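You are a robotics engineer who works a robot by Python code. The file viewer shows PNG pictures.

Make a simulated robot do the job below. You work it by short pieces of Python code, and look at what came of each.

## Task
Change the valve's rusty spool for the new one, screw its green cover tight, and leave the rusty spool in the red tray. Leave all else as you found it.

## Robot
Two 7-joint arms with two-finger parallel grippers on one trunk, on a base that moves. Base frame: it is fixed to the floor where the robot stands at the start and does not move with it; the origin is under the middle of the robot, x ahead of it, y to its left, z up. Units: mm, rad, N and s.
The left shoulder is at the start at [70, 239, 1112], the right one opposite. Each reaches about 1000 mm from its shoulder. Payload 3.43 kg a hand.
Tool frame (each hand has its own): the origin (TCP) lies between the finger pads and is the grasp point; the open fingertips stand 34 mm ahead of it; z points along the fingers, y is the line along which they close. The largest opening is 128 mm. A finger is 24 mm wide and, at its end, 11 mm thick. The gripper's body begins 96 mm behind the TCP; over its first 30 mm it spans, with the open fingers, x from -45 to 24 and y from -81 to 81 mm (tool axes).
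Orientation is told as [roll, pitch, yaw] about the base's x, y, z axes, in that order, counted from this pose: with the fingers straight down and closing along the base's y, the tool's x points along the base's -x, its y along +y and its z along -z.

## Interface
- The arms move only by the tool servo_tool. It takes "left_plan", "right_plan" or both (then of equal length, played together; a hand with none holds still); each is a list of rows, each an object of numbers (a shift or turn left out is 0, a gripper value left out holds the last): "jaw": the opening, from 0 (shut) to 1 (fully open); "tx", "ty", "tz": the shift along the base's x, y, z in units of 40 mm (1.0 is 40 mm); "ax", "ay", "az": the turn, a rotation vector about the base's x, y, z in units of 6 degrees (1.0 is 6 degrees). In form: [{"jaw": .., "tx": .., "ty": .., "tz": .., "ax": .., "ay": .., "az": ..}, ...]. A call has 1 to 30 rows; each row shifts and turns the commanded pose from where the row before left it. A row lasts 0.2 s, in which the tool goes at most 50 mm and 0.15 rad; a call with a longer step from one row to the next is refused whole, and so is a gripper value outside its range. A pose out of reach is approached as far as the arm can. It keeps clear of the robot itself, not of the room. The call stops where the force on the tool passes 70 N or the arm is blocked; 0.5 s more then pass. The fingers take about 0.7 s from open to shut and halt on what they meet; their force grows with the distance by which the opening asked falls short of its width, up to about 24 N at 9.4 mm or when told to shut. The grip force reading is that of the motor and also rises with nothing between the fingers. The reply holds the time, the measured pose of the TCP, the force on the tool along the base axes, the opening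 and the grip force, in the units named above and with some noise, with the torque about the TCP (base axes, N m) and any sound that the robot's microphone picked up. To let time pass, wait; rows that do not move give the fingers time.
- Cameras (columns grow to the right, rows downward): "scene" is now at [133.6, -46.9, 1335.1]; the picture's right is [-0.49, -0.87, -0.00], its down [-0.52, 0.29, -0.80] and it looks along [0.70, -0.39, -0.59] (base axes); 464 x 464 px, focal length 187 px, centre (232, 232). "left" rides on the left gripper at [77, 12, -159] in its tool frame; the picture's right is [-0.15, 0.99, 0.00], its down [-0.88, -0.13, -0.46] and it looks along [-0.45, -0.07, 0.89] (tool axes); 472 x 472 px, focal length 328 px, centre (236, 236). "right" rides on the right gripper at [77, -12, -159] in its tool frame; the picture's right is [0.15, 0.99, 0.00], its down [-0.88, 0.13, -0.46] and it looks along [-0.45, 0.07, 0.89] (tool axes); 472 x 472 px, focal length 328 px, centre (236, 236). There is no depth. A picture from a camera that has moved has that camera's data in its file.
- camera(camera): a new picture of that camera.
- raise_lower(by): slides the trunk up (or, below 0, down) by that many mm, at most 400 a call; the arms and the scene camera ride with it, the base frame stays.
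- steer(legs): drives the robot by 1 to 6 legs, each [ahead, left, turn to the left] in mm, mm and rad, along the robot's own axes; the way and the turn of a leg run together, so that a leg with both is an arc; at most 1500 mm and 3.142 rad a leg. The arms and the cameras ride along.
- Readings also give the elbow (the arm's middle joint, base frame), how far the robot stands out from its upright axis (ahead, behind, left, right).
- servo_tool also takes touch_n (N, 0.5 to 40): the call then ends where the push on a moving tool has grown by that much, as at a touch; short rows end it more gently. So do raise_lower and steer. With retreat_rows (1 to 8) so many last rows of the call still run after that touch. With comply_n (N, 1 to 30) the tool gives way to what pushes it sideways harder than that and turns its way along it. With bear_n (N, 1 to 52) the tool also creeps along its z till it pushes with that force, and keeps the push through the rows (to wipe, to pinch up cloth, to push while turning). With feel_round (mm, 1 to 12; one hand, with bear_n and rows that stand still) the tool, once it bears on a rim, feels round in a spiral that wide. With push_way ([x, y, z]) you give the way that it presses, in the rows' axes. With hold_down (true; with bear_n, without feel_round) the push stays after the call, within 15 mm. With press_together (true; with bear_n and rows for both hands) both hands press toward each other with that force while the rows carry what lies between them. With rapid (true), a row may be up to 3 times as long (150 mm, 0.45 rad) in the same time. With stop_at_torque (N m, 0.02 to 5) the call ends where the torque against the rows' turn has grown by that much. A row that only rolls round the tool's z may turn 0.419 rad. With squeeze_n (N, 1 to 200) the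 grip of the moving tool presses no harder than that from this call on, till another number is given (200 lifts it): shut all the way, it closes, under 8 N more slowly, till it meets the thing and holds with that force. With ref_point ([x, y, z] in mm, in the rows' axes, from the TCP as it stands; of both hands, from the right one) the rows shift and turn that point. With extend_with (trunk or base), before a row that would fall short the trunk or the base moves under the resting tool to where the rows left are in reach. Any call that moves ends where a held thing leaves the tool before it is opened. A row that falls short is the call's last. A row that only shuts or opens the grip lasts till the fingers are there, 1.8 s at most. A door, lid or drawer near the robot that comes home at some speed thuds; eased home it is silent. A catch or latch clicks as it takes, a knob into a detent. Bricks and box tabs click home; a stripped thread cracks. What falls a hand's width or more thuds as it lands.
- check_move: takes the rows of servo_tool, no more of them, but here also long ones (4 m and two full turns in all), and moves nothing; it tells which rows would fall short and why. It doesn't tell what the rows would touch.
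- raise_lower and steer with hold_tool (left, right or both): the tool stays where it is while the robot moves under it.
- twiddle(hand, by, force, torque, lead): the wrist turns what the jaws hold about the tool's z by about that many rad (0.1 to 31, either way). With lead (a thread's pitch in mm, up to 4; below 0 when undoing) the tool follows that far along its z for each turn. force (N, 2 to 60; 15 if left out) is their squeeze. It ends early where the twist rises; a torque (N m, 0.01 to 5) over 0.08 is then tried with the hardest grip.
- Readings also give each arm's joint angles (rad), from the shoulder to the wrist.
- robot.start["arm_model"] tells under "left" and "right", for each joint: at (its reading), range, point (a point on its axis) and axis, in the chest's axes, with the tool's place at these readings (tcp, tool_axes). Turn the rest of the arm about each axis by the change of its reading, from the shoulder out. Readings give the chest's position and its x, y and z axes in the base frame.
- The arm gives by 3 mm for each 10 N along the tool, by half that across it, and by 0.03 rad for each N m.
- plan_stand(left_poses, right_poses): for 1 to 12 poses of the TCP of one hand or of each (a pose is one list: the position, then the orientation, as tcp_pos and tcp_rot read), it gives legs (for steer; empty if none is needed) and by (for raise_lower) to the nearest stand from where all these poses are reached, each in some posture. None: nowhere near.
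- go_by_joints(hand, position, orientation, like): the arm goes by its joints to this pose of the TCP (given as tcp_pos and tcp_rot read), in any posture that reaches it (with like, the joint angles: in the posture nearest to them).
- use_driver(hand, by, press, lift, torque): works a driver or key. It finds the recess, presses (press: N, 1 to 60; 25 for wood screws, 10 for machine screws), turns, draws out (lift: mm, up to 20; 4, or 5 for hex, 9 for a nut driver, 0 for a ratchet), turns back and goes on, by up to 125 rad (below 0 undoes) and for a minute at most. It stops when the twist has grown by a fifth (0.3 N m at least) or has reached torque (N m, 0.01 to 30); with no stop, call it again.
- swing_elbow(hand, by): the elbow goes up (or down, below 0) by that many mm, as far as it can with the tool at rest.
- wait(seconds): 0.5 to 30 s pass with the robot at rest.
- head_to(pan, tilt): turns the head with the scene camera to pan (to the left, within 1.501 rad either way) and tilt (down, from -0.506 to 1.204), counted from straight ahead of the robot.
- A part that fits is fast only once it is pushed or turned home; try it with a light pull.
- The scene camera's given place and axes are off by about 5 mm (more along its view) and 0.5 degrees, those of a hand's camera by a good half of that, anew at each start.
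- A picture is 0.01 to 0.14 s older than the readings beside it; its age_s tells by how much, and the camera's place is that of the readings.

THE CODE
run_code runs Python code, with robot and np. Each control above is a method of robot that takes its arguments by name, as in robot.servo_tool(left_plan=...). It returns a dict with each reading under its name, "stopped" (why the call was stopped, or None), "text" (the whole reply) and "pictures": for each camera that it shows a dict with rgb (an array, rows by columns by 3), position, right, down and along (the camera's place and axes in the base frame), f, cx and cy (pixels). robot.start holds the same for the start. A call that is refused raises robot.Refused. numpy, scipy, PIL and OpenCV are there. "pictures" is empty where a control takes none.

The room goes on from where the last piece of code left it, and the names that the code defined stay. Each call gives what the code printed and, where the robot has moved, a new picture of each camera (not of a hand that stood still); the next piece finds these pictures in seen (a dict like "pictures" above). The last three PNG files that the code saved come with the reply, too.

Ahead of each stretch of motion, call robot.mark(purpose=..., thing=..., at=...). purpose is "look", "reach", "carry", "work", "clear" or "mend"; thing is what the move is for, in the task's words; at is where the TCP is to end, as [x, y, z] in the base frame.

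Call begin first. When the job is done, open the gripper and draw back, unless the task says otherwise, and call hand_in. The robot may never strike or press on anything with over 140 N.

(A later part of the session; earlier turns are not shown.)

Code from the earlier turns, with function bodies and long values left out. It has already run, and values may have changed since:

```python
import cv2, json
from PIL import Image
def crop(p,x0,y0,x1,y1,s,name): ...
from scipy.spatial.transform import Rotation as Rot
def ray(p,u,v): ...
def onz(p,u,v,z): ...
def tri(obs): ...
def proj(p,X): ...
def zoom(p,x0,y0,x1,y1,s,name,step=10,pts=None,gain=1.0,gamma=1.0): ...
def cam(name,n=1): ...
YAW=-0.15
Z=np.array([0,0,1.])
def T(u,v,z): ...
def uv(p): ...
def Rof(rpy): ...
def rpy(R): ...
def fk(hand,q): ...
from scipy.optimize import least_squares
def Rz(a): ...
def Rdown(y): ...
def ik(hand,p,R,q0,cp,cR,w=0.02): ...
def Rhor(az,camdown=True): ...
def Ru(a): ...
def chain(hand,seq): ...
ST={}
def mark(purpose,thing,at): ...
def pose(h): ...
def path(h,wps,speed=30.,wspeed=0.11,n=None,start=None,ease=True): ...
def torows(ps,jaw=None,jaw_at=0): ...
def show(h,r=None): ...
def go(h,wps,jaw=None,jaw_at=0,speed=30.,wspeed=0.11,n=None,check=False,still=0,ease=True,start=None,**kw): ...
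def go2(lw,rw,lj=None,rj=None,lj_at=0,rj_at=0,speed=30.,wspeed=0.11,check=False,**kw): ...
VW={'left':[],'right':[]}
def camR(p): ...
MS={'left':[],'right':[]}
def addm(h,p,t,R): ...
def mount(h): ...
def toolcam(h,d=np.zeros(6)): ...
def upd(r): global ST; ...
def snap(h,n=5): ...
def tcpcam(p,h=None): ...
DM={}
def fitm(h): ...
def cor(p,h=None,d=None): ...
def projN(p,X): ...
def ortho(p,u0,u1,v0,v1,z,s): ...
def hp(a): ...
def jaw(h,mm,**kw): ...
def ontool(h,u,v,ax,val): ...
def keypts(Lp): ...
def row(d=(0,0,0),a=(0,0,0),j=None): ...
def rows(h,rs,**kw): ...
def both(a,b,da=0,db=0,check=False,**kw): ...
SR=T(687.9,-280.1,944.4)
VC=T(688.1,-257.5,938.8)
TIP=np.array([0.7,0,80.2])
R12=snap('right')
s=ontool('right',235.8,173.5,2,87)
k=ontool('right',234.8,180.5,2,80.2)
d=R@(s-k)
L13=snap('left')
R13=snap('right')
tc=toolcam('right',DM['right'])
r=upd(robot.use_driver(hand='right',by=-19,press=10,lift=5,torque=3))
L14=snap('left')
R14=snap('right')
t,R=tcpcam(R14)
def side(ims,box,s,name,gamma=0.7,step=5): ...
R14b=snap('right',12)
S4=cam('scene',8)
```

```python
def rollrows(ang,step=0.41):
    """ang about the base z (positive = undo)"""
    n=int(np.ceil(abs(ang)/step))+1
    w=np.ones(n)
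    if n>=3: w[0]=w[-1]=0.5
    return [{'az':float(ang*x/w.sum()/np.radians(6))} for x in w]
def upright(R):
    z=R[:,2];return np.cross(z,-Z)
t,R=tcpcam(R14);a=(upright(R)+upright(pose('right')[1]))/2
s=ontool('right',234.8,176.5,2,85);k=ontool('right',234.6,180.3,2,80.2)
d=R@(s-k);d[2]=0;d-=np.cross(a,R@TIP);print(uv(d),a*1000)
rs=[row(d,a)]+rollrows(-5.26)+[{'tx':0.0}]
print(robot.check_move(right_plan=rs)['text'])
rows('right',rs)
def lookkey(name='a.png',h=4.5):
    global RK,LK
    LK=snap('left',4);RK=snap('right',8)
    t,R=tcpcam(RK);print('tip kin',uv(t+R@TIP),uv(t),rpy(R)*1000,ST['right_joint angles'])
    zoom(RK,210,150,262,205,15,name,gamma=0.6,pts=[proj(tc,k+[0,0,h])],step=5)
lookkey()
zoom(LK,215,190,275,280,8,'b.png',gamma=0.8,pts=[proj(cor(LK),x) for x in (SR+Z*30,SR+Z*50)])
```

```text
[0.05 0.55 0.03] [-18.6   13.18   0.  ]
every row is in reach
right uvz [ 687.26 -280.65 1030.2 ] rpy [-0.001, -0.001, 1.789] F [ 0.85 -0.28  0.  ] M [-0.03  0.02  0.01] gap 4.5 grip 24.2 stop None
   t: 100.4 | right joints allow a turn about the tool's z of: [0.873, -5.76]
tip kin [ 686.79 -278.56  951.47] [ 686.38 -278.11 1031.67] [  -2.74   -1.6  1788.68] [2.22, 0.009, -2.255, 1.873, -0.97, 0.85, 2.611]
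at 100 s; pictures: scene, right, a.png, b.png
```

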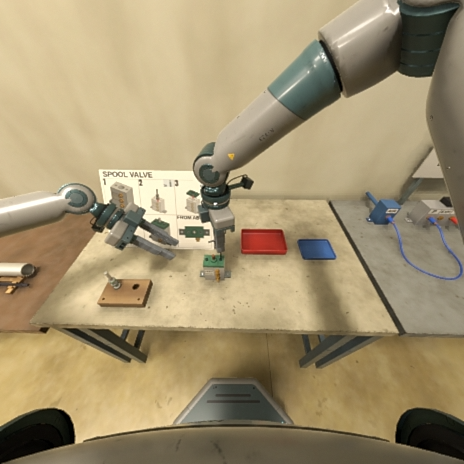

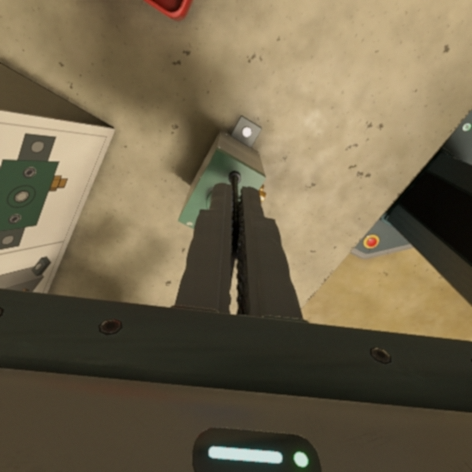

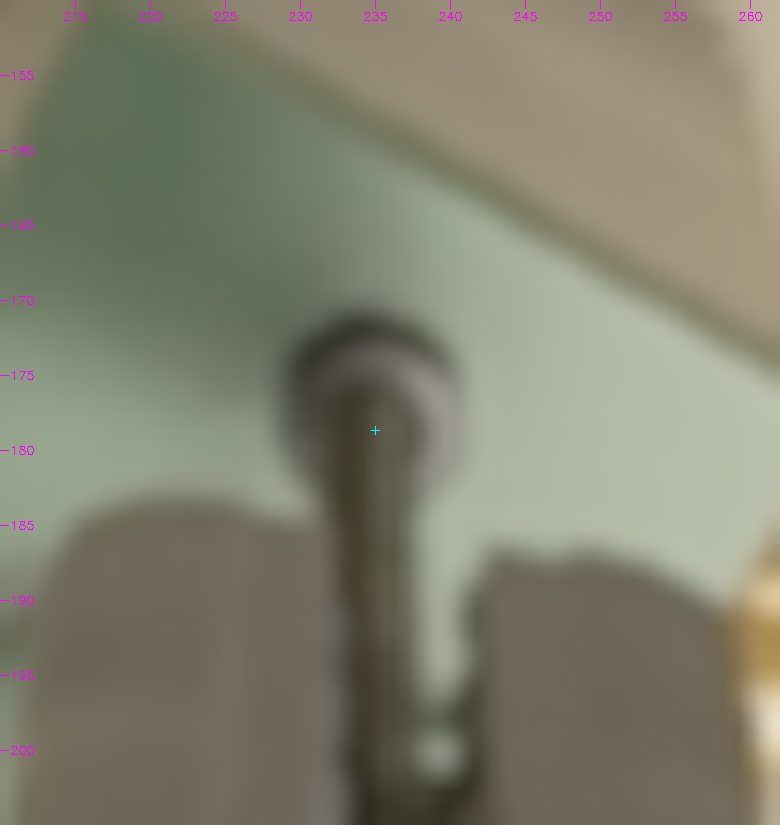

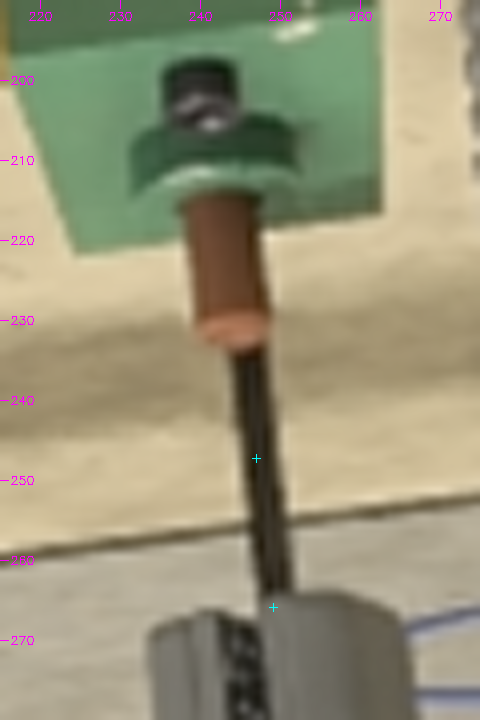

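```python
STILL={'tx':0.0}
rows('right',[row((0,0,-1.5)),row((0,0,-1))]+[STILL]*5,bear_n=6)
lookkey(h=-2)
zoom(LK,215,190,275,280,8,'b.png',gamma=0.8,pts=[proj(cor(LK),x) for x in (SR+Z*30,SR+Z*50)])
```

```text
right uvz [ 688.29 -279.48 1026.6 ] rpy [-0.002, 0.0, 1.789] F [ 0.36 -0.35  4.7 ] M [-0.1  -0.08  0.01] gap 4.5 grip 24.2 stop None
   t: 101.9 | right joints allow a turn about the tool's z of: [0.873, -5.76]
tip kin [ 687.57 -278.76  946.19] [ 687.11 -278.22 1026.39] [  -2.88   -0.37 1789.39] [2.217, 0.003, -2.26, 1.871, -0.977, 0.843, 2.616]
at 102 s; pictures: scene, right, a.png, b.png
```

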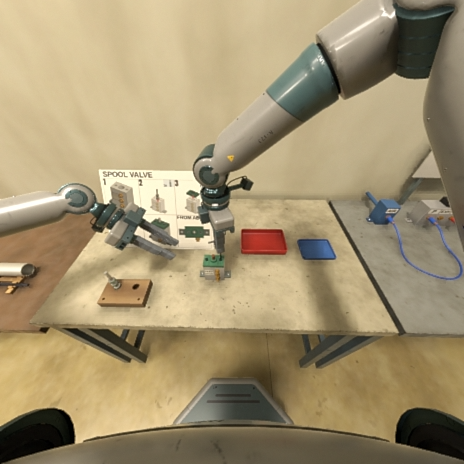

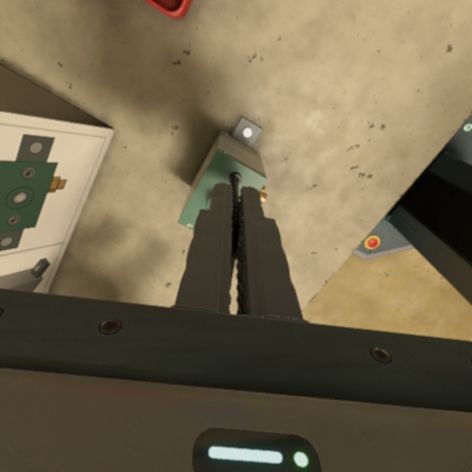

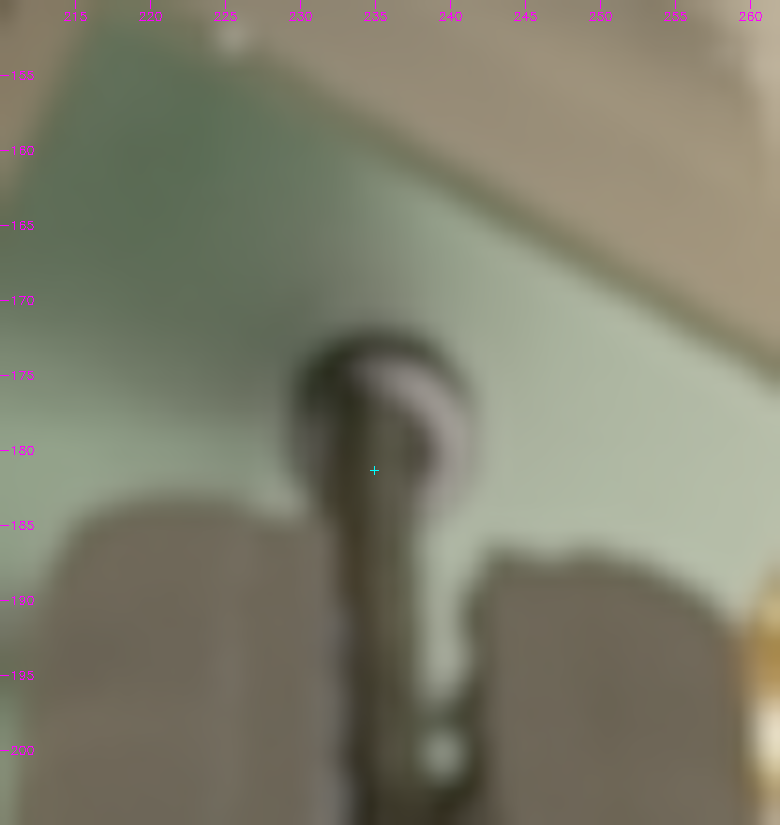

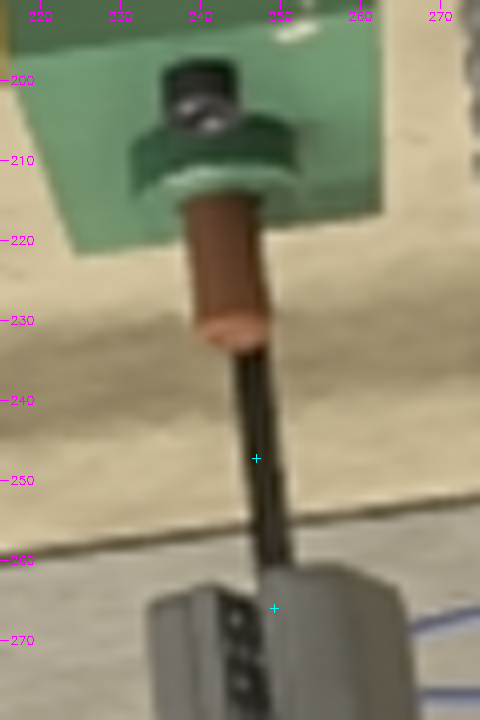

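```python
RK0,LK0=RK,LK
rows('right',[STILL]*3,bear_n=8,feel_round=2)
lookkey(h=-2)
side([LK0,LK],(225,225,275,280),10,'b.png')
```

```text
right uvz [ 686.87 -278.79 1023.2 ] rpy [-0.011, -0.02, 1.803] F [-2.52  1.95  8.3 ] M [0.15 0.2  0.03] gap 4.5 grip 23.8 stop None
   t: 118.4 | right joints allow a turn about the tool's z of: [0.698, -5.76] | the right tool went since the first touch: [-1.3, 1.0, -3.9]
tip kin [ 685.51 -276.53  942.03] [ 684.97 -277.71 1022.22] [ -11.73  -19.95 1801.03] [2.211, 0.01, -2.267, 1.883, -0.988, 0.813, 2.608]
at 118 s; pictures: scene, right, a.png, b.png
```

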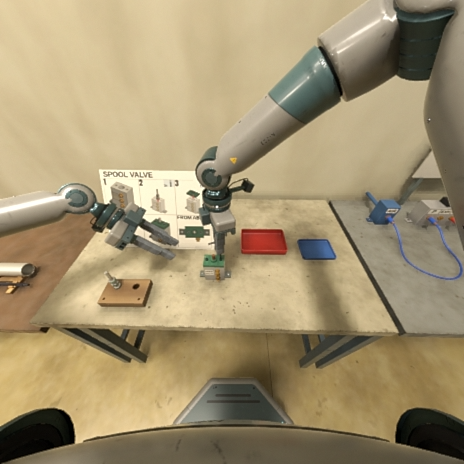

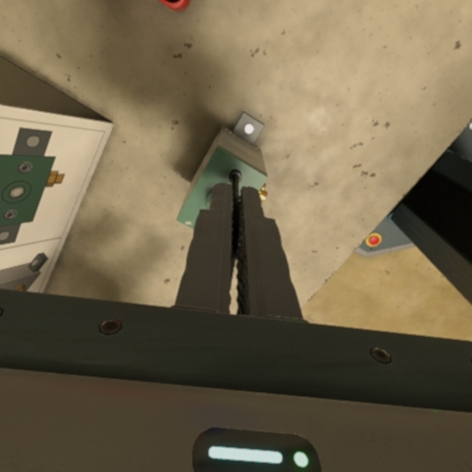

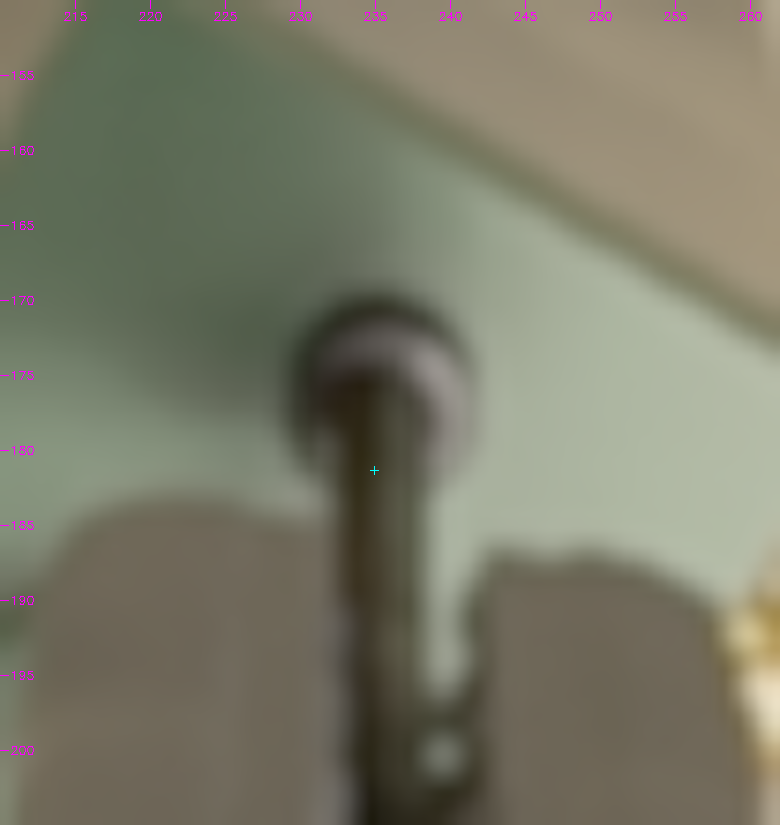

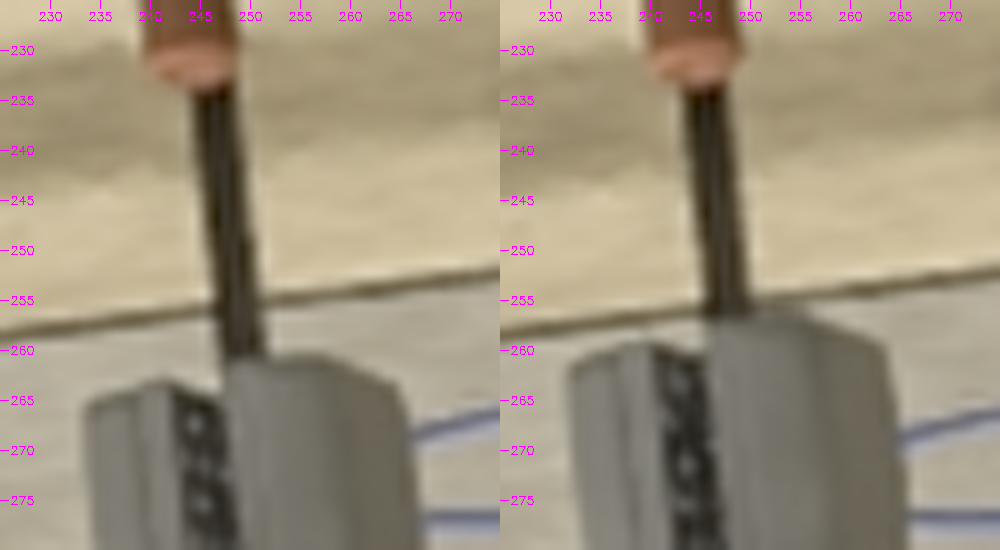

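```python
side([R13,R14b,RK0,RK],(218,160,252,300),8,'a.png',gamma=0.5,step=10)
t,R=tcpcam(RK)
KM=[(0.7,0,80),(1,0,34),(1.2,0,-11.5),(-32,0,-11.5)]
zoom(LK,210,190,290,320,8,'b.png',gamma=0.7,pts=[proj(cor(LK),t+R@np.array(x)) for x in KM])
S5=cam('scene',10);zoom(S5,195,225,245,275,18,'c.png',gamma=0.8,pts=[proj(S5,t+R@np.array(x)) for x in KM])
print(ontool('right',235.5,177.3,2,77))
```

```text
[ 2.99 -0.41 77.  ]
at 118 s; pictures: a.png, b.png, c.png
```

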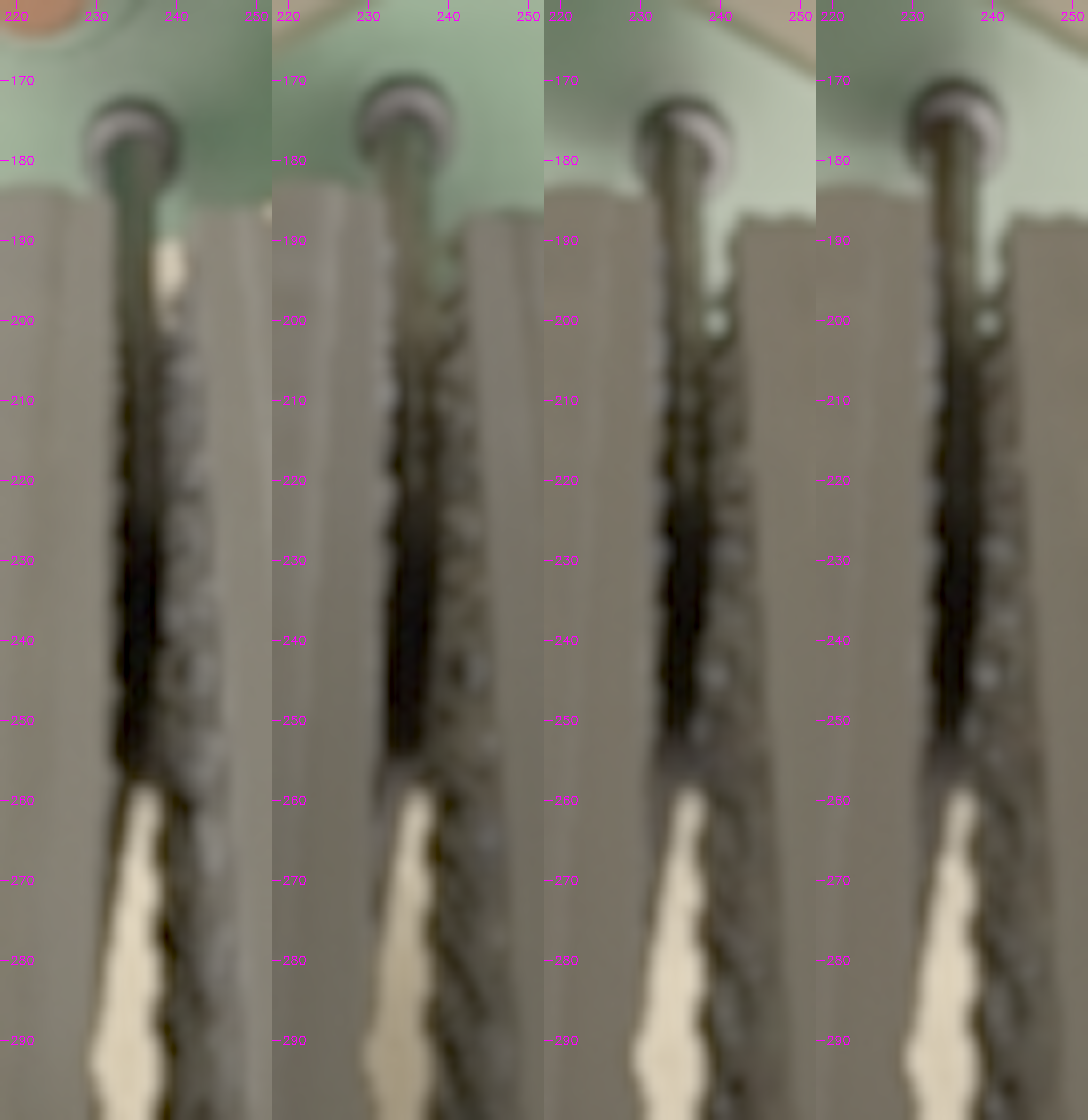

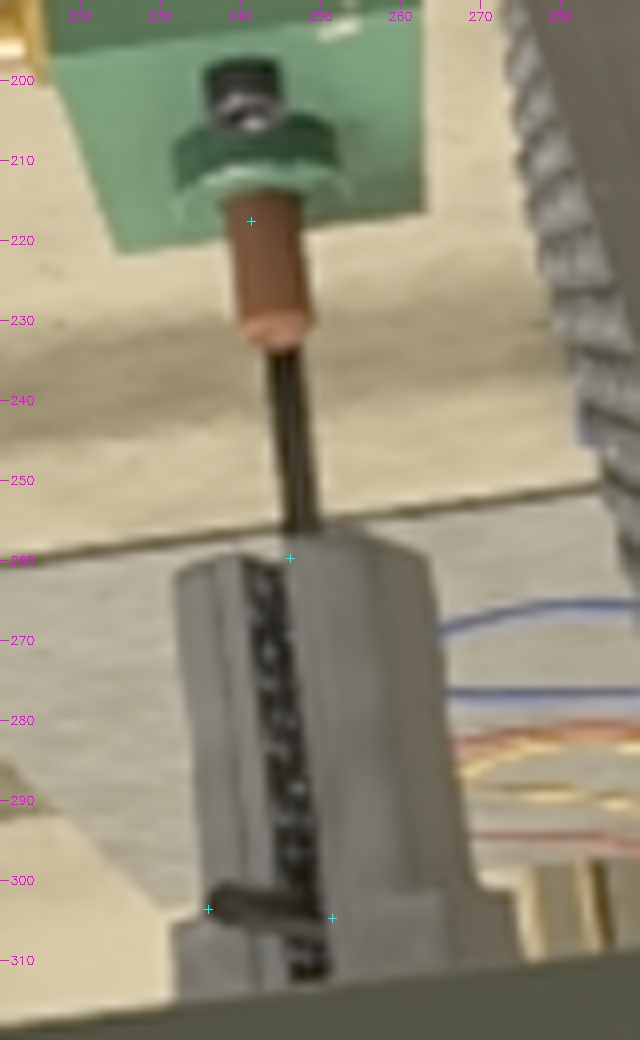

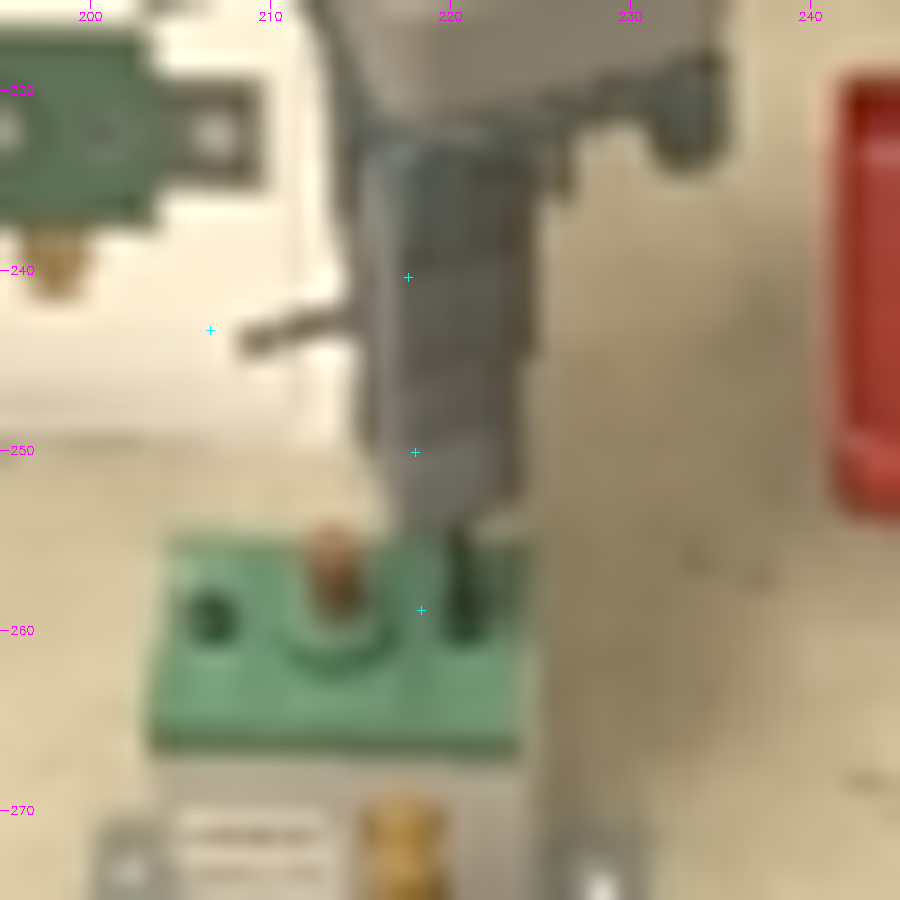

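```python
KT=np.array([3.0,-0.4,77.])
def turn(ang,step=0.41,first=None,tail=2,**kw):
    R=pose('right')[1]
    rs=([row(first)] if first is not None else [])+rollrows(ang,step)+[STILL]*tail
    return rows('right',rs,ref_point=[float(x) for x in R@KT],**kw)
try:
    turn(1.75,first=T(-0.7,0.6,0),bear_n=5)
except robot.Refused as e:
    print('refused',e)
    turn(1.75,step=0.148,first=T(-0.7,0.6,0),bear_n=5)
lookkey(h=-2)
zoom(LK,210,190,290,320,8,'b.png',gamma=0.7,pts=[proj(cor(LK),x) for x in (SR+Z*30,SR+Z*50,SR+Z*90)])
```

```text
right uvz [ 687.04 -281.9  1022.6 ] rpy [-0.016, -0.019, -2.744] F [-1.12 -1.28  5.9 ] M [-0.08  0.06 -0.05] gap 4.5 grip 24.4 stop None
   t: 120.7 | right joints allow a turn about the tool's z of: [2.618, -4.014]
tip kin [ 684.02 -279.52  943.4 ] [ 685.38 -280.1  1023.59] [  -14.99   -19.46 -2744.39] [1.991, 0.141, -2.0, 1.859, -1.213, 1.124, 1.005]
at 121 s; pictures: scene, right, a.png, b.png
```

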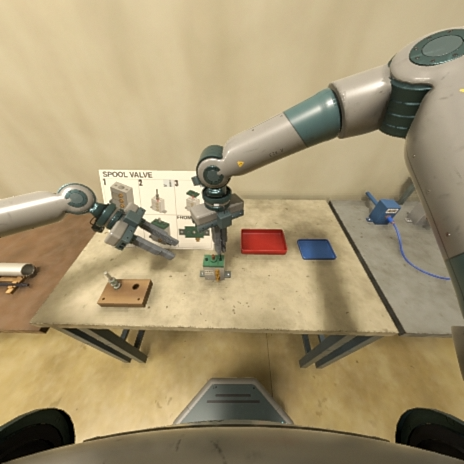

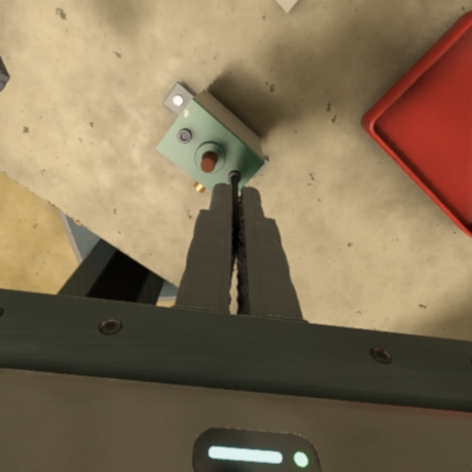

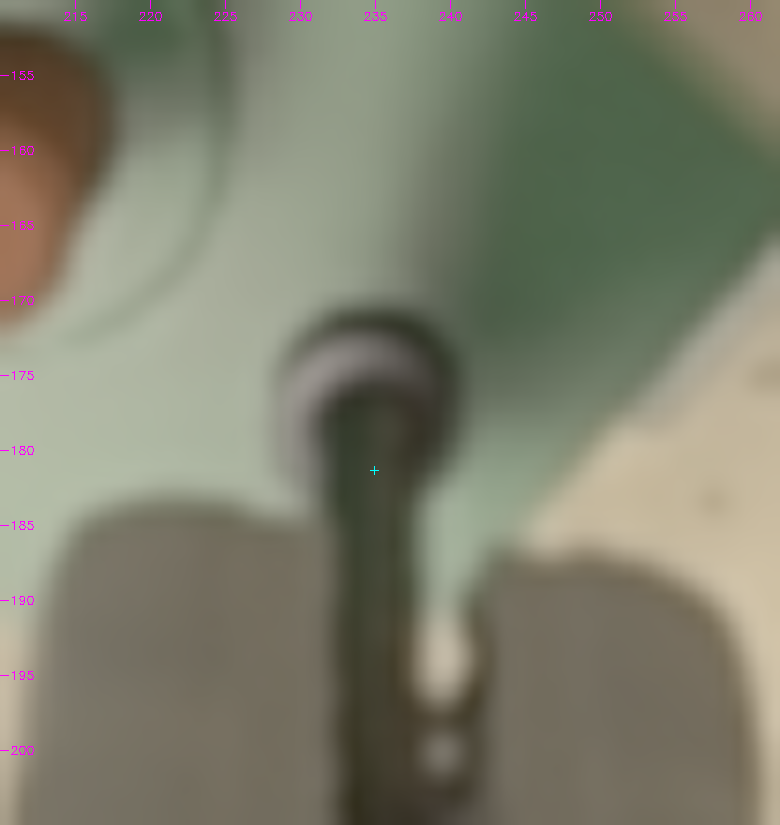

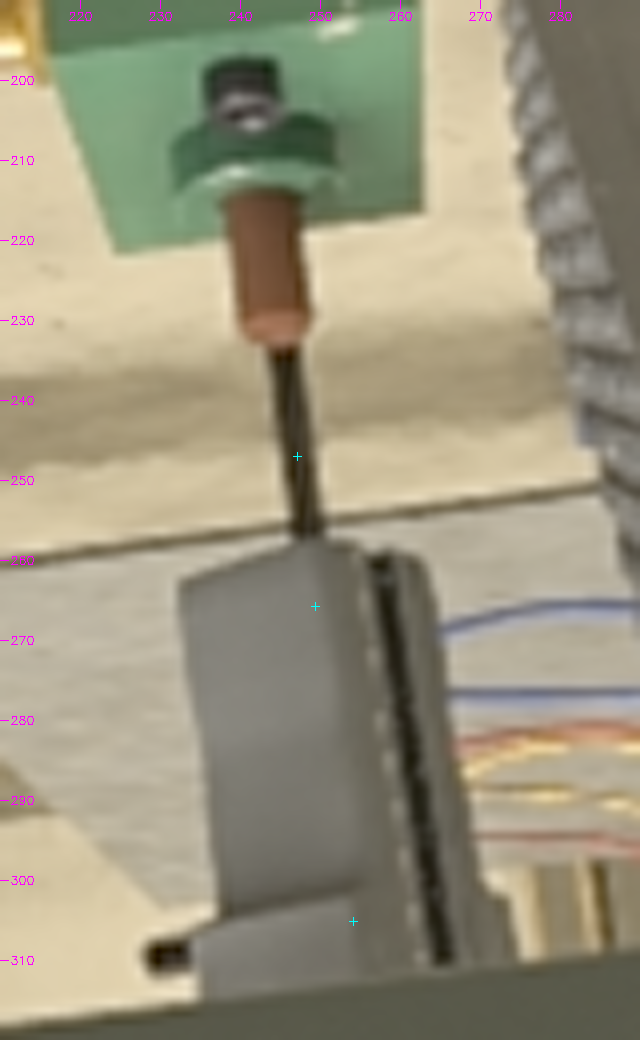

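```python
KT=np.array([2.6,-0.5,77.])
turn(3.49,bear_n=5)
lookkey(h=-2)
zoom(LK,210,190,290,320,8,'b.png',gamma=0.7,pts=[proj(cor(LK),x) for x in (SR+Z*30,SR+Z*50,SR+Z*90)])
```

```text
right uvz [ 686.39 -278.25 1023.7 ] rpy [-0.017, -0.015, 0.746] F [1.79 0.17 4.7 ] M [-0.01 -0.05 -0.03] gap 4.5 grip 23.7 stop None
   t: 123.9 | right joints allow a turn about the tool's z of: [5.934, -0.524]
tip kin [ 688.3  -277.92  943.66] [ 686.96 -277.41 1023.85] [-16.96 -14.31 743.87] [1.742, 0.202, -1.691, 1.885, -1.463, 1.44, -2.356]
at 124 s; pictures: scene, right, a.png, b.png
```

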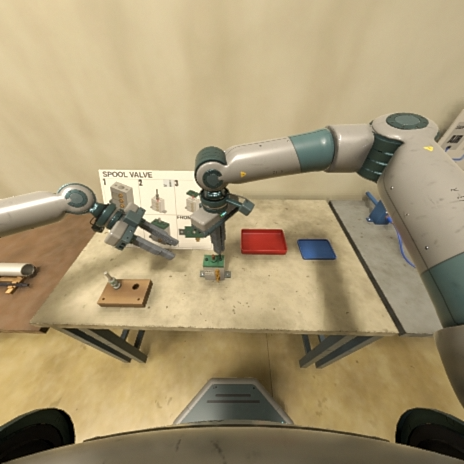

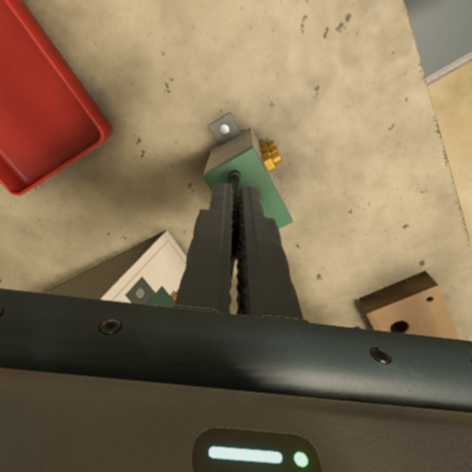

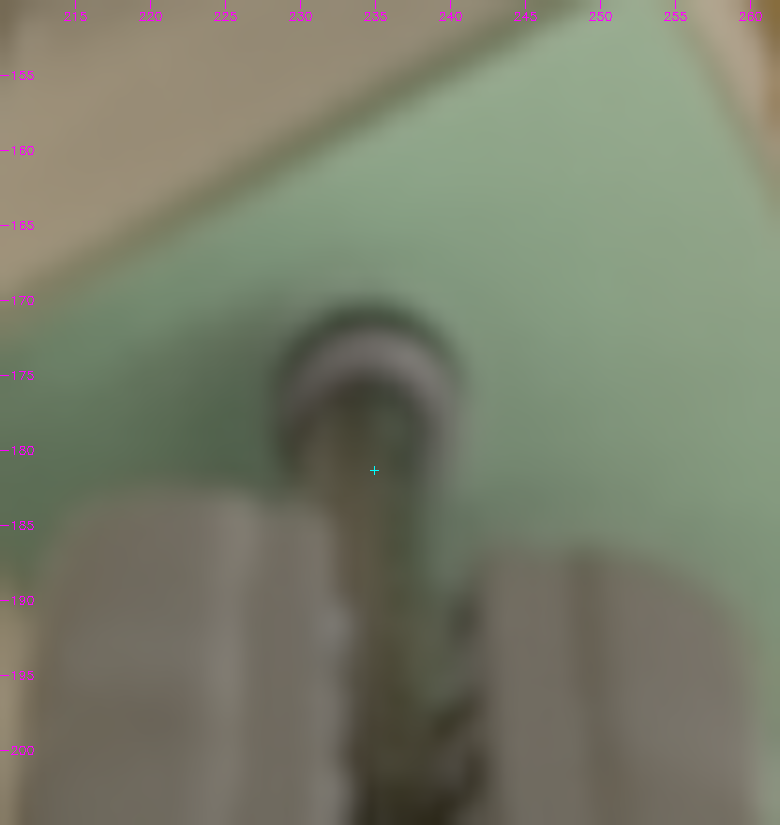

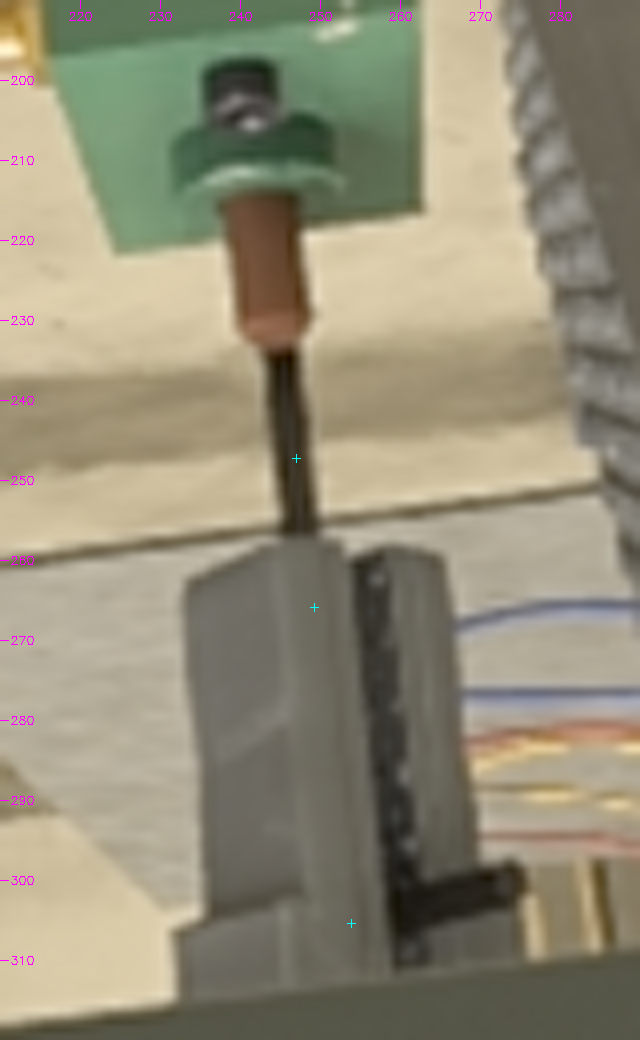

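```python
from scipy.ndimage import map_coordinates
from scipy.spatial import ConvexHull
FROZ={h:mount(h) for h in MS}
def mount(h): return FROZ[h]
fitm('right');fitm('left');tc=toolcam('right',DM['right']);tl=toolcam('left',DM['left'])
def fmask(p,extra=4):
    h=p['hand'];c=toolcam(h,DM[h]);m=np.zeros((472,472),np.uint8);g=p['gap']/2
    for s in (1,-1):
        for (z0,z1,t0,t1) in [(34,0,11.5,11.5),(0,-96,16,19)]:
            pts=[proj(c,(x,s*(g+y),z)) for x in (-12,12) for z,tt in ((z0,t0),(z1,t1)) for y in (0,tt)]
            cv2.fillConvexPoly(m,cv2.convexHull(np.array(pts).astype(np.int32)),1)
    if g<8: m[170:,226:244]=1
    m[288:]=1
    return cv2.dilate(m,np.ones((2*extra+1,)*2,np.uint8))
CV=dict(a=21.7,b=33.8,yaw=-0.012,zt=938.8,zb=930.8)
def coverfit(p,dims=False,x0=None,zoff=0,draw=None,verbose=True):
    c=cor(p);im=np.asarray(p['rgb'],np.float32);G=im[...,1]-im[...,0];mk=fmask(p)
    def corners(x):
        a,b=(CV['a']+x[3],CV['b']+x[4]) if dims else (CV['a'],CV['b'])
        Rr=Rz(YAW+CV['yaw']+x[2]/100)
        return np.array([VC*[1,1,0]+T(x[0],x[1],z+zoff)+Rr@np.array([sa*a,sb*b,0]) for z in (CV['zt'],CV['zb']) for sa,sb in ((1,1),(1,-1),(-1,-1),(-1,1))])
    x=np.zeros(5 if dims else 3)
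    if x0 is not None: x[:len(x0)]=x0
    for rad in (9,5,3.5):
        q=projN(c,corners(x));hv=ConvexHull(q).vertices;cen=q.mean(0);obs=[]
        for i,j in zip(hv,np.roll(hv,-1)):
            Ln=np.linalg.norm(q[j]-q[i])
            if Ln<14: continue
            e=(q[j]-q[i])/Ln;n=np.array([e[1],-e[0]]);sg=1 if n@(q[i]-cen)>0 else -1;n=n*sg
            for s in np.arange(4,Ln-4,1.5):
                o=q[i]+e*s;tt=np.arange(-rad,rad+.01,.25);pp=o+tt[:,None]*n
                if pp.min()<1 or pp.max()>470 or mk[int(o[1]),int(o[0])]: continue
                pr=map_coordinates(G,[pp[:,1]-.5,pp[:,0]-.5],order=1)
                if pr[:4].mean()<3 or pr[-4:].mean()>3 or pr[:4].mean()-pr[-4:].mean()<12: continue
                gr=np.maximum(-np.diff(pr),0)**2;tm=(tt[1:]+tt[:-1])/2
                obs.append((i,j,sg,o+n*(gr@tm/gr.sum())))
        def f(x):
            q=projN(c,corners(x));r=[]
            for i,j,sg,o in obs:
                e=q[j]-q[i];e/=np.linalg.norm(e);r.append(sg*((o-q[i])@np.array([e[1],-e[0]])))
            return np.r_[r,x[2]*0.5,x[:2]*0.01,x[3:]*0.3]
        s=least_squares(f,x,loss='soft_l1',f_scale=0.3);x=s.x
    if verbose: print('cover off',x,'n',len(obs),'rms',round(float(np.sqrt(np.mean(f(x)[:len(obs)]**2))),2))
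    if draw:
        q=projN(c,corners(x));m=q.mean(0).astype(int)
        zoom(p,max(m[0]-75,0),max(m[1]-75,0),m[0]+75,m[1]+75,6,draw,pts=list(q),gamma=0.7)
    return x
for p in VW['right'][4:]:
    print(round(rpy(tcpcam(p)[1])[2],2),round(tcpcam(p)[0][2],1),end=' ');coverfit(p,dims=True)
```

```text
right [-3.03  1.47  3.95] [-0.82 -2.53  2.98] [ 0.41 -0.29 -0.16  0.54 -0.13 -0.81 -0.83  1.31  0.83 -0.1  -0.15 -0.5 ]
left [-1.1  -1.69  1.82] [ 1.3  -1.7   1.99] [-0.34 -0.97  0.57  1.29 -0.01 -0.52 -0.43  0.98  1.24 -0.78 -1.07  0.13]
-0.15 1046.5 cover off [-0.05  1.09 -0.25 -0.28 -0.21] n 110 rms 0.19
-2.24 1031.1 cover off [-2.38  1.43 -0.78  0.09 -0.41] n 149 rms 0.19
-2.24 1028.8 cover off [-2.69  1.59 -0.26  0.09 -0.34] n 141 rms 0.21
0.76 1029.6 cover off [-0.45  1.62 -0.45 -0.01 -0.67] n 86 rms 0.13
0.76 1029.6 cover off [-0.45  1.64 -0.46 -0.01 -0.66] n 86 rms 0.12
1.79 1031.7 cover off [-1.64  2.99 -0.24  0.13 -0.05] n 86 rms 0.12
1.79 1026.4 cover off [-1.15  1.76 -0.    0.01 -0.42] n 85 rms 0.12
1.8 1022.1 cover off [-1.84  1.49 -0.17 -0.02 -0.35] n 88 rms 0.11
-2.74 1023.6 cover off [-2.74  1.92 -0.25  0.13  0.13] n 147 rms 0.13
0.74 1023.8 cover off [-0.15  1.34 -0.63  0.02 -0.65] n 91 rms 0.21
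at 124 s; pictures: none, as the robot has not moved
```

```python
CV.update(b=33.5,yaw=-0.015)
def screwtool(p,Sx,z=None,verbose=False):
    x=coverfit(p,verbose=verbose);t,R=tcpcam(p);X=Sx+T(x[0],x[1],0)
    if z is not None: X[2]=t[2]-z
    return R.T@(X-t)
for p in VW['right'][4:]:
    print(round(rpy(tcpcam(p)[1])[2],2),round(tcpcam(p)[0][2],1),screwtool(p,SR,80.))
```

```text
-0.15 1046.5 [-1.04  3.17 80.03]
-2.24 1031.1 [ 3.69  0.47 79.99]
-2.24 1028.8 [-0.44 -0.14 80.  ]
0.76 1029.6 [ 0.34  0.45 80.02]
0.76 1029.6 [ 0.34  0.45 80.02]
1.79 1031.7 [-0.97 -0.07 80.  ]
1.79 1026.4 [-0.31  0.5  80.  ]
1.8 1022.1 [ 2.69  0.1  79.97]
-2.74 1023.6 [ 2.52 -0.81 79.99]
0.74 1023.8 [ 1.45  0.11 80.  ]
at 124 s; pictures: none, as the robot has not moved
```

```python
KT=np.array([2.2,-0.3,80.])
KTILT=np.array([-0.003,-0.016])   # roll, pitch that stand the key upright
def tiltfix(p):
    t,R=tcpcam(p);e=(rpy(R)[:2]+np.array(ST['right_tcp_rot'][:2]))/2;y=rpy(R)[2]
    return Rot.from_matrix(Rof([*KTILT,y])@Rof([*e,y]).T).as_rotvec()
def refp(): return [float(x) for x in pose('right')[1]@KT]
def zr(p): return (tcpcam(p)[0][2]+ST['right_tcp_pos'][2])/2
def rewind(ang,lift=7.5):
    a=tiltfix(VW['right'][-1])*0.7
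    rows('right',[row((0,0,lift*0.55)),row((0,0,lift*0.45)),row(a=a)]+rollrows(ang)+[STILL],ref_point=refp())
def setin(Sx,zseat,press=5):
    p=snap('right',4);t,R=tcpcam(p);e=screwtool(p,Sx,80.)-KT;e[2]=0;d=R@e;d[2]=0
    print('  aim error',e[:2],'z',round(zr(p),1))
    if np.linalg.norm(d)>0.8:
        rows('right',[row(d),STILL])
        p=snap('right',4);t,R=tcpcam(p);e=screwtool(p,Sx,80.)-KT;e[2]=0;d=R@e;d[2]=0
        print('  aim error',e[:2],'z',round(zr(p),1))
    rows('right',[row(d)]+[STILL]*5,bear_n=press)
    p=snap('right',4);print('  set: z',round(zr(p),1),'expected',round(zseat,1),'screw at',screwtool(p,Sx,80.)[:2])
    return zr(p)
zs=zr(RK)
rewind(-5.26)
z=setin(SR,zs)
zoom(VW['right'][-1],210,150,262,205,15,'a.png',gamma=0.6,step=5)
```

```text
right uvz [ 685.79 -279.66 1028.1 ] rpy [-0.006, -0.012, 1.771] F [ 0.68  0.2  -0.1 ] M [ 0.03 -0.01  0.  ] gap 4.5 grip 24.2 stop None
   t: 128.0 | right joints allow a turn about the tool's z of: [0.873, -5.76]
  aim error [-1.26 -0.55] z 1028.2
right uvz [ 686.98 -277.46 1029.7 ] rpy [-0.006, -0.012, 1.773] F [ 0.74 -0.19  0.3 ] M [-0.05 -0.01  0.02] gap 4.5 grip 23.9 stop None
   t: 128.6 | right joints allow a turn about the tool's z of: [0.873, -5.76]
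  aim error [0.25 0.24] z 1029.5
right uvz [ 685.45 -278.09 1024.6 ] rpy [-0.004, -0.011, 1.773] F [-0.09 -1.43  1.5 ] M [-0.08  0.04 -0.01] gap 4.5 grip 24.1 stop None
   t: 130.0 | right joints allow a turn about the tool's z of: [0.698, -5.76]
  set: z 1024.6 expected 1023.8 screw at [ 1.79 -0.32]
at 130 s; pictures: scene, right, a.png
```

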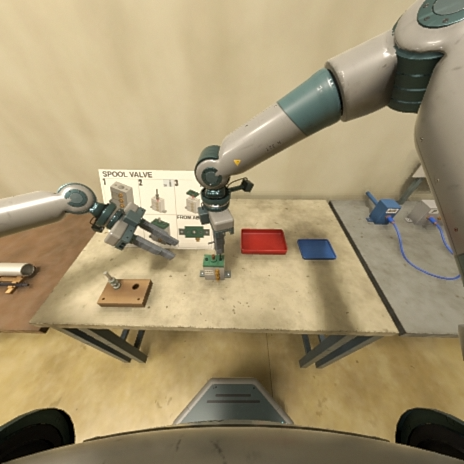

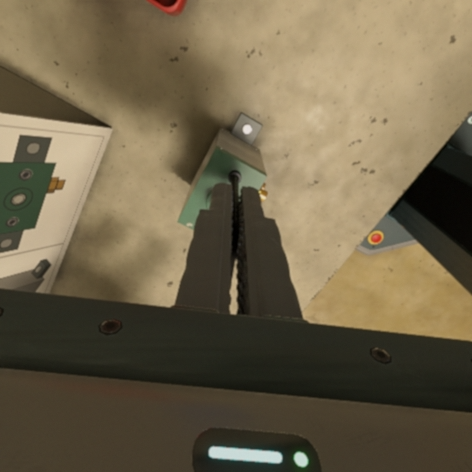

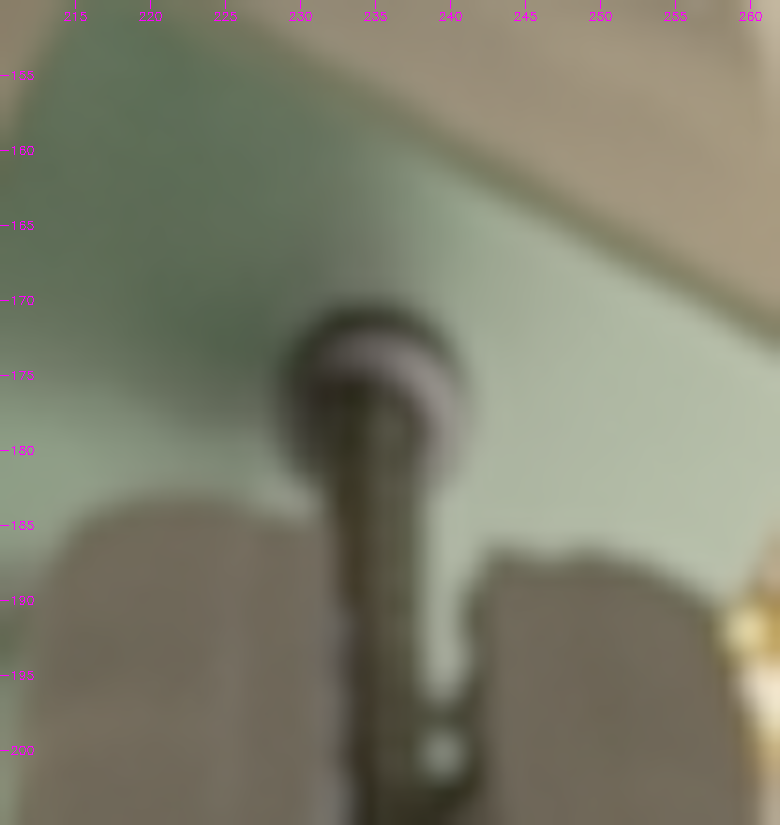

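```python
def shift(pa,pb,box):
    x0,y0,x1,y1=box;A=np.asarray(pa['rgb'],np.float32);B=np.asarray(pb['rgb'],np.float32);m=16
    up=lambda I:cv2.resize(I,None,fx=5,fy=5,interpolation=cv2.INTER_CUBIC)
    r=cv2.matchTemplate(up(B[y0-m:y1+m,x0-m:x1+m]),up(A[y0:y1,x0:x1]),cv2.TM_CCOEFF_NORMED)
    _,v,_,l=cv2.minMaxLoc(r);return np.array(l)/5-m,round(v,2)
LREF=LK
QUIET=False
def stroke(ang,press=5,**kw):
    r=turn(ang,bear_n=press,**kw);p=snap('right',3);l=snap('left',2)
    print('  END z',round(zr(p),1),'left cam shift',shift(LREF,l,(228,256,272,285)))
    return zr(p)
zs=stroke(5.26)
for i in range(2):
    rewind(-5.26,lift=8.5)
    z=setin(SR,zs)
    if z>zs+2: print('not seated');break
    zs=stroke(5.26)
zoom(VW['right'][-1],210,150,262,205,15,'a.png',gamma=0.6,step=5)
```

```text
right uvz [ 687.6  -277.56 1024.5 ] rpy [-0.015, -0.012, 0.741] F [-1.27 -1.61  4.3 ] M [-0.14  0.05  0.  ] gap 4.5 grip 23.7 stop None
   t: 134.4 | right joints allow a turn about the tool's z of: [5.411, -0.524]
  END z 1024.5 left cam shift (array([0.4, 0.2]), 0.98)
right uvz [ 688.34 -279.78 1030.9 ] rpy [0.004, -0.016, 1.773] F [ 0.4   0.06 -0.5 ] M [-0.01 -0.01  0.01] gap 4.5 grip 23.7 stop None
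   t: 138.6 | right joints allow a turn about the tool's z of: [0.873, -5.76]
  aim error [-1.64  0.09] z 1031.2
right uvz [ 687.23 -277.82 1031.6 ] rpy [0.004, -0.017, 1.776] F [ 0.21 -0.07 -0.5 ] M [-0.02  0.01  0.04] gap 4.5 grip 24.3 stop None
   t: 139.3 | right joints allow a turn about the tool's z of: [0.873, -5.76]
  aim error [ 0.42 -0.12] z 1032.0
right uvz [ 687.36 -280.03 1023.9 ] rpy [0.004, -0.015, 1.776] F [ 0.52 -0.73  3.3 ] M [-0.06 -0.03  0.01] gap 4.5 grip 23.7 stop None
   t: 140.7 | right joints allow a turn about the tool's z of: [0.873, -5.76]
  set: z 1024.0 expected 1024.5 screw at [ 2.01 -0.35]
right uvz [ 688.77 -278.6  1025.  ] rpy [-0.005, -0.016, 0.742] F [ 0.17 -1.79  4.  ] M [-0.03 -0.05  0.  ] gap 4.5 grip 24.1 stop None
   t: 145.1 | right joints allow a turn about the tool's z of: [5.411, -0.524]
  END z 1025.8 left cam shift (array([0.6, 0.6]), 0.94)
right uvz [ 685.53 -278.58 1033.2 ] rpy [0.0, -0.017, 1.774] F [ 0.65 -0.31 -0.3 ] M [ 0.02 -0.01  0.05] gap 4.5 grip 24.3 stop None
   t: 149.2 | right joints allow a turn about the tool's z of: [0.873, -5.76]
  aim error [-0.81 -0.46] z 1032.6
right uvz [ 687.16 -278.03 1032.  ] rpy [0.0, -0.017, 1.774] F [ 0.16 -0.38  0.2 ] M [ 0.01  0.02 -0.02] gap 4.5 grip 24.2 stop None
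   t: 149.7 | right joints allow a turn about the tool's z of: [0.873, -5.76]
  aim error [ 0.02 -0.04] z 1031.8
right uvz [ 687.27 -278.73 1024.6 ] rpy [0.005, -0.013, 1.773] F [ 0.07 -1.81  2.2 ] M [-0.21 -0.    0.02] gap 4.5 grip 24.1 stop None
   t: 151.1 | right joints allow a turn about the tool's z of: [0.873, -5.76]
  set: z 1024.8 expected 1025.8 screw at [ 2.18 -0.26]
right uvz [ 688.42 -277.64 1027.  ] rpy [0.0, -0.007, 0.74] F [-0.46 -3.    3.1 ] M [-0.14  0.11  0.  ] gap 4.5 grip 24.0 stop None
   t: 155.5 | right joints allow a turn about the tool's z of: [5.411, -0.524]
  END z 1027.0 left cam shift (array([1.2, 0.6]), 0.91)
at 156 s; pictures: scene, right, a.png
```

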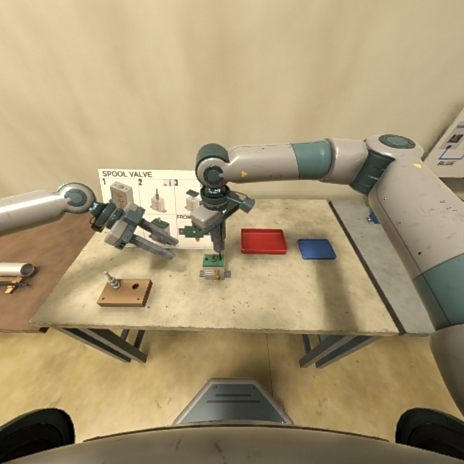

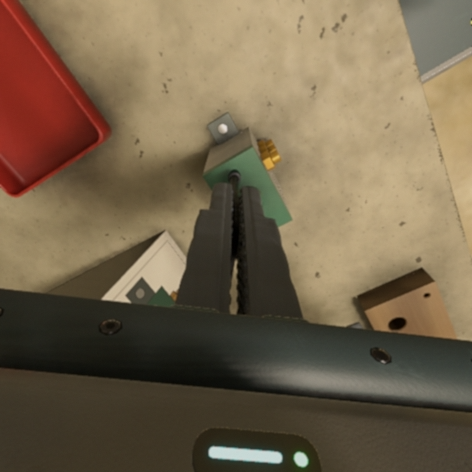

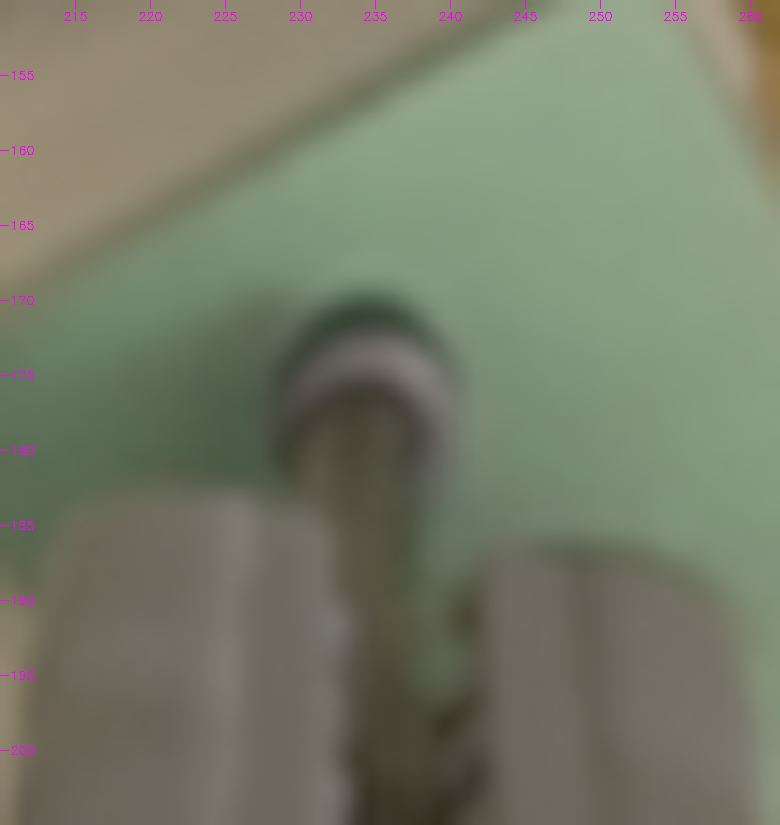

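```python
for l in VW['left'][-4:]:
    v=shift(LREF,l,(208,175,268,225));f=shift(LREF,l,(228,256,272,285));kk=shift(LREF,l,(268,294,279,304))
    print(v,f[0]-v[0],kk[0]-v[0],kk[1])
side(VW['left'][-4:],(225,195,285,315),5,'a.png',step=10)
```

```text
(array([0., 0.]), 1.0) [0. 0.] [0. 0.] 1.0
(array([0., 0.]), 1.0) [0.4 0.2] [0.8 0.6] 0.98
(array([0., 0.]), 1.0) [0.6 0.6] [1.  2.2] 0.94
(array([0., 0.]), 1.0) [1.2 0.6] [2.  2.6] 0.91
at 156 s; pictures: a.png
```

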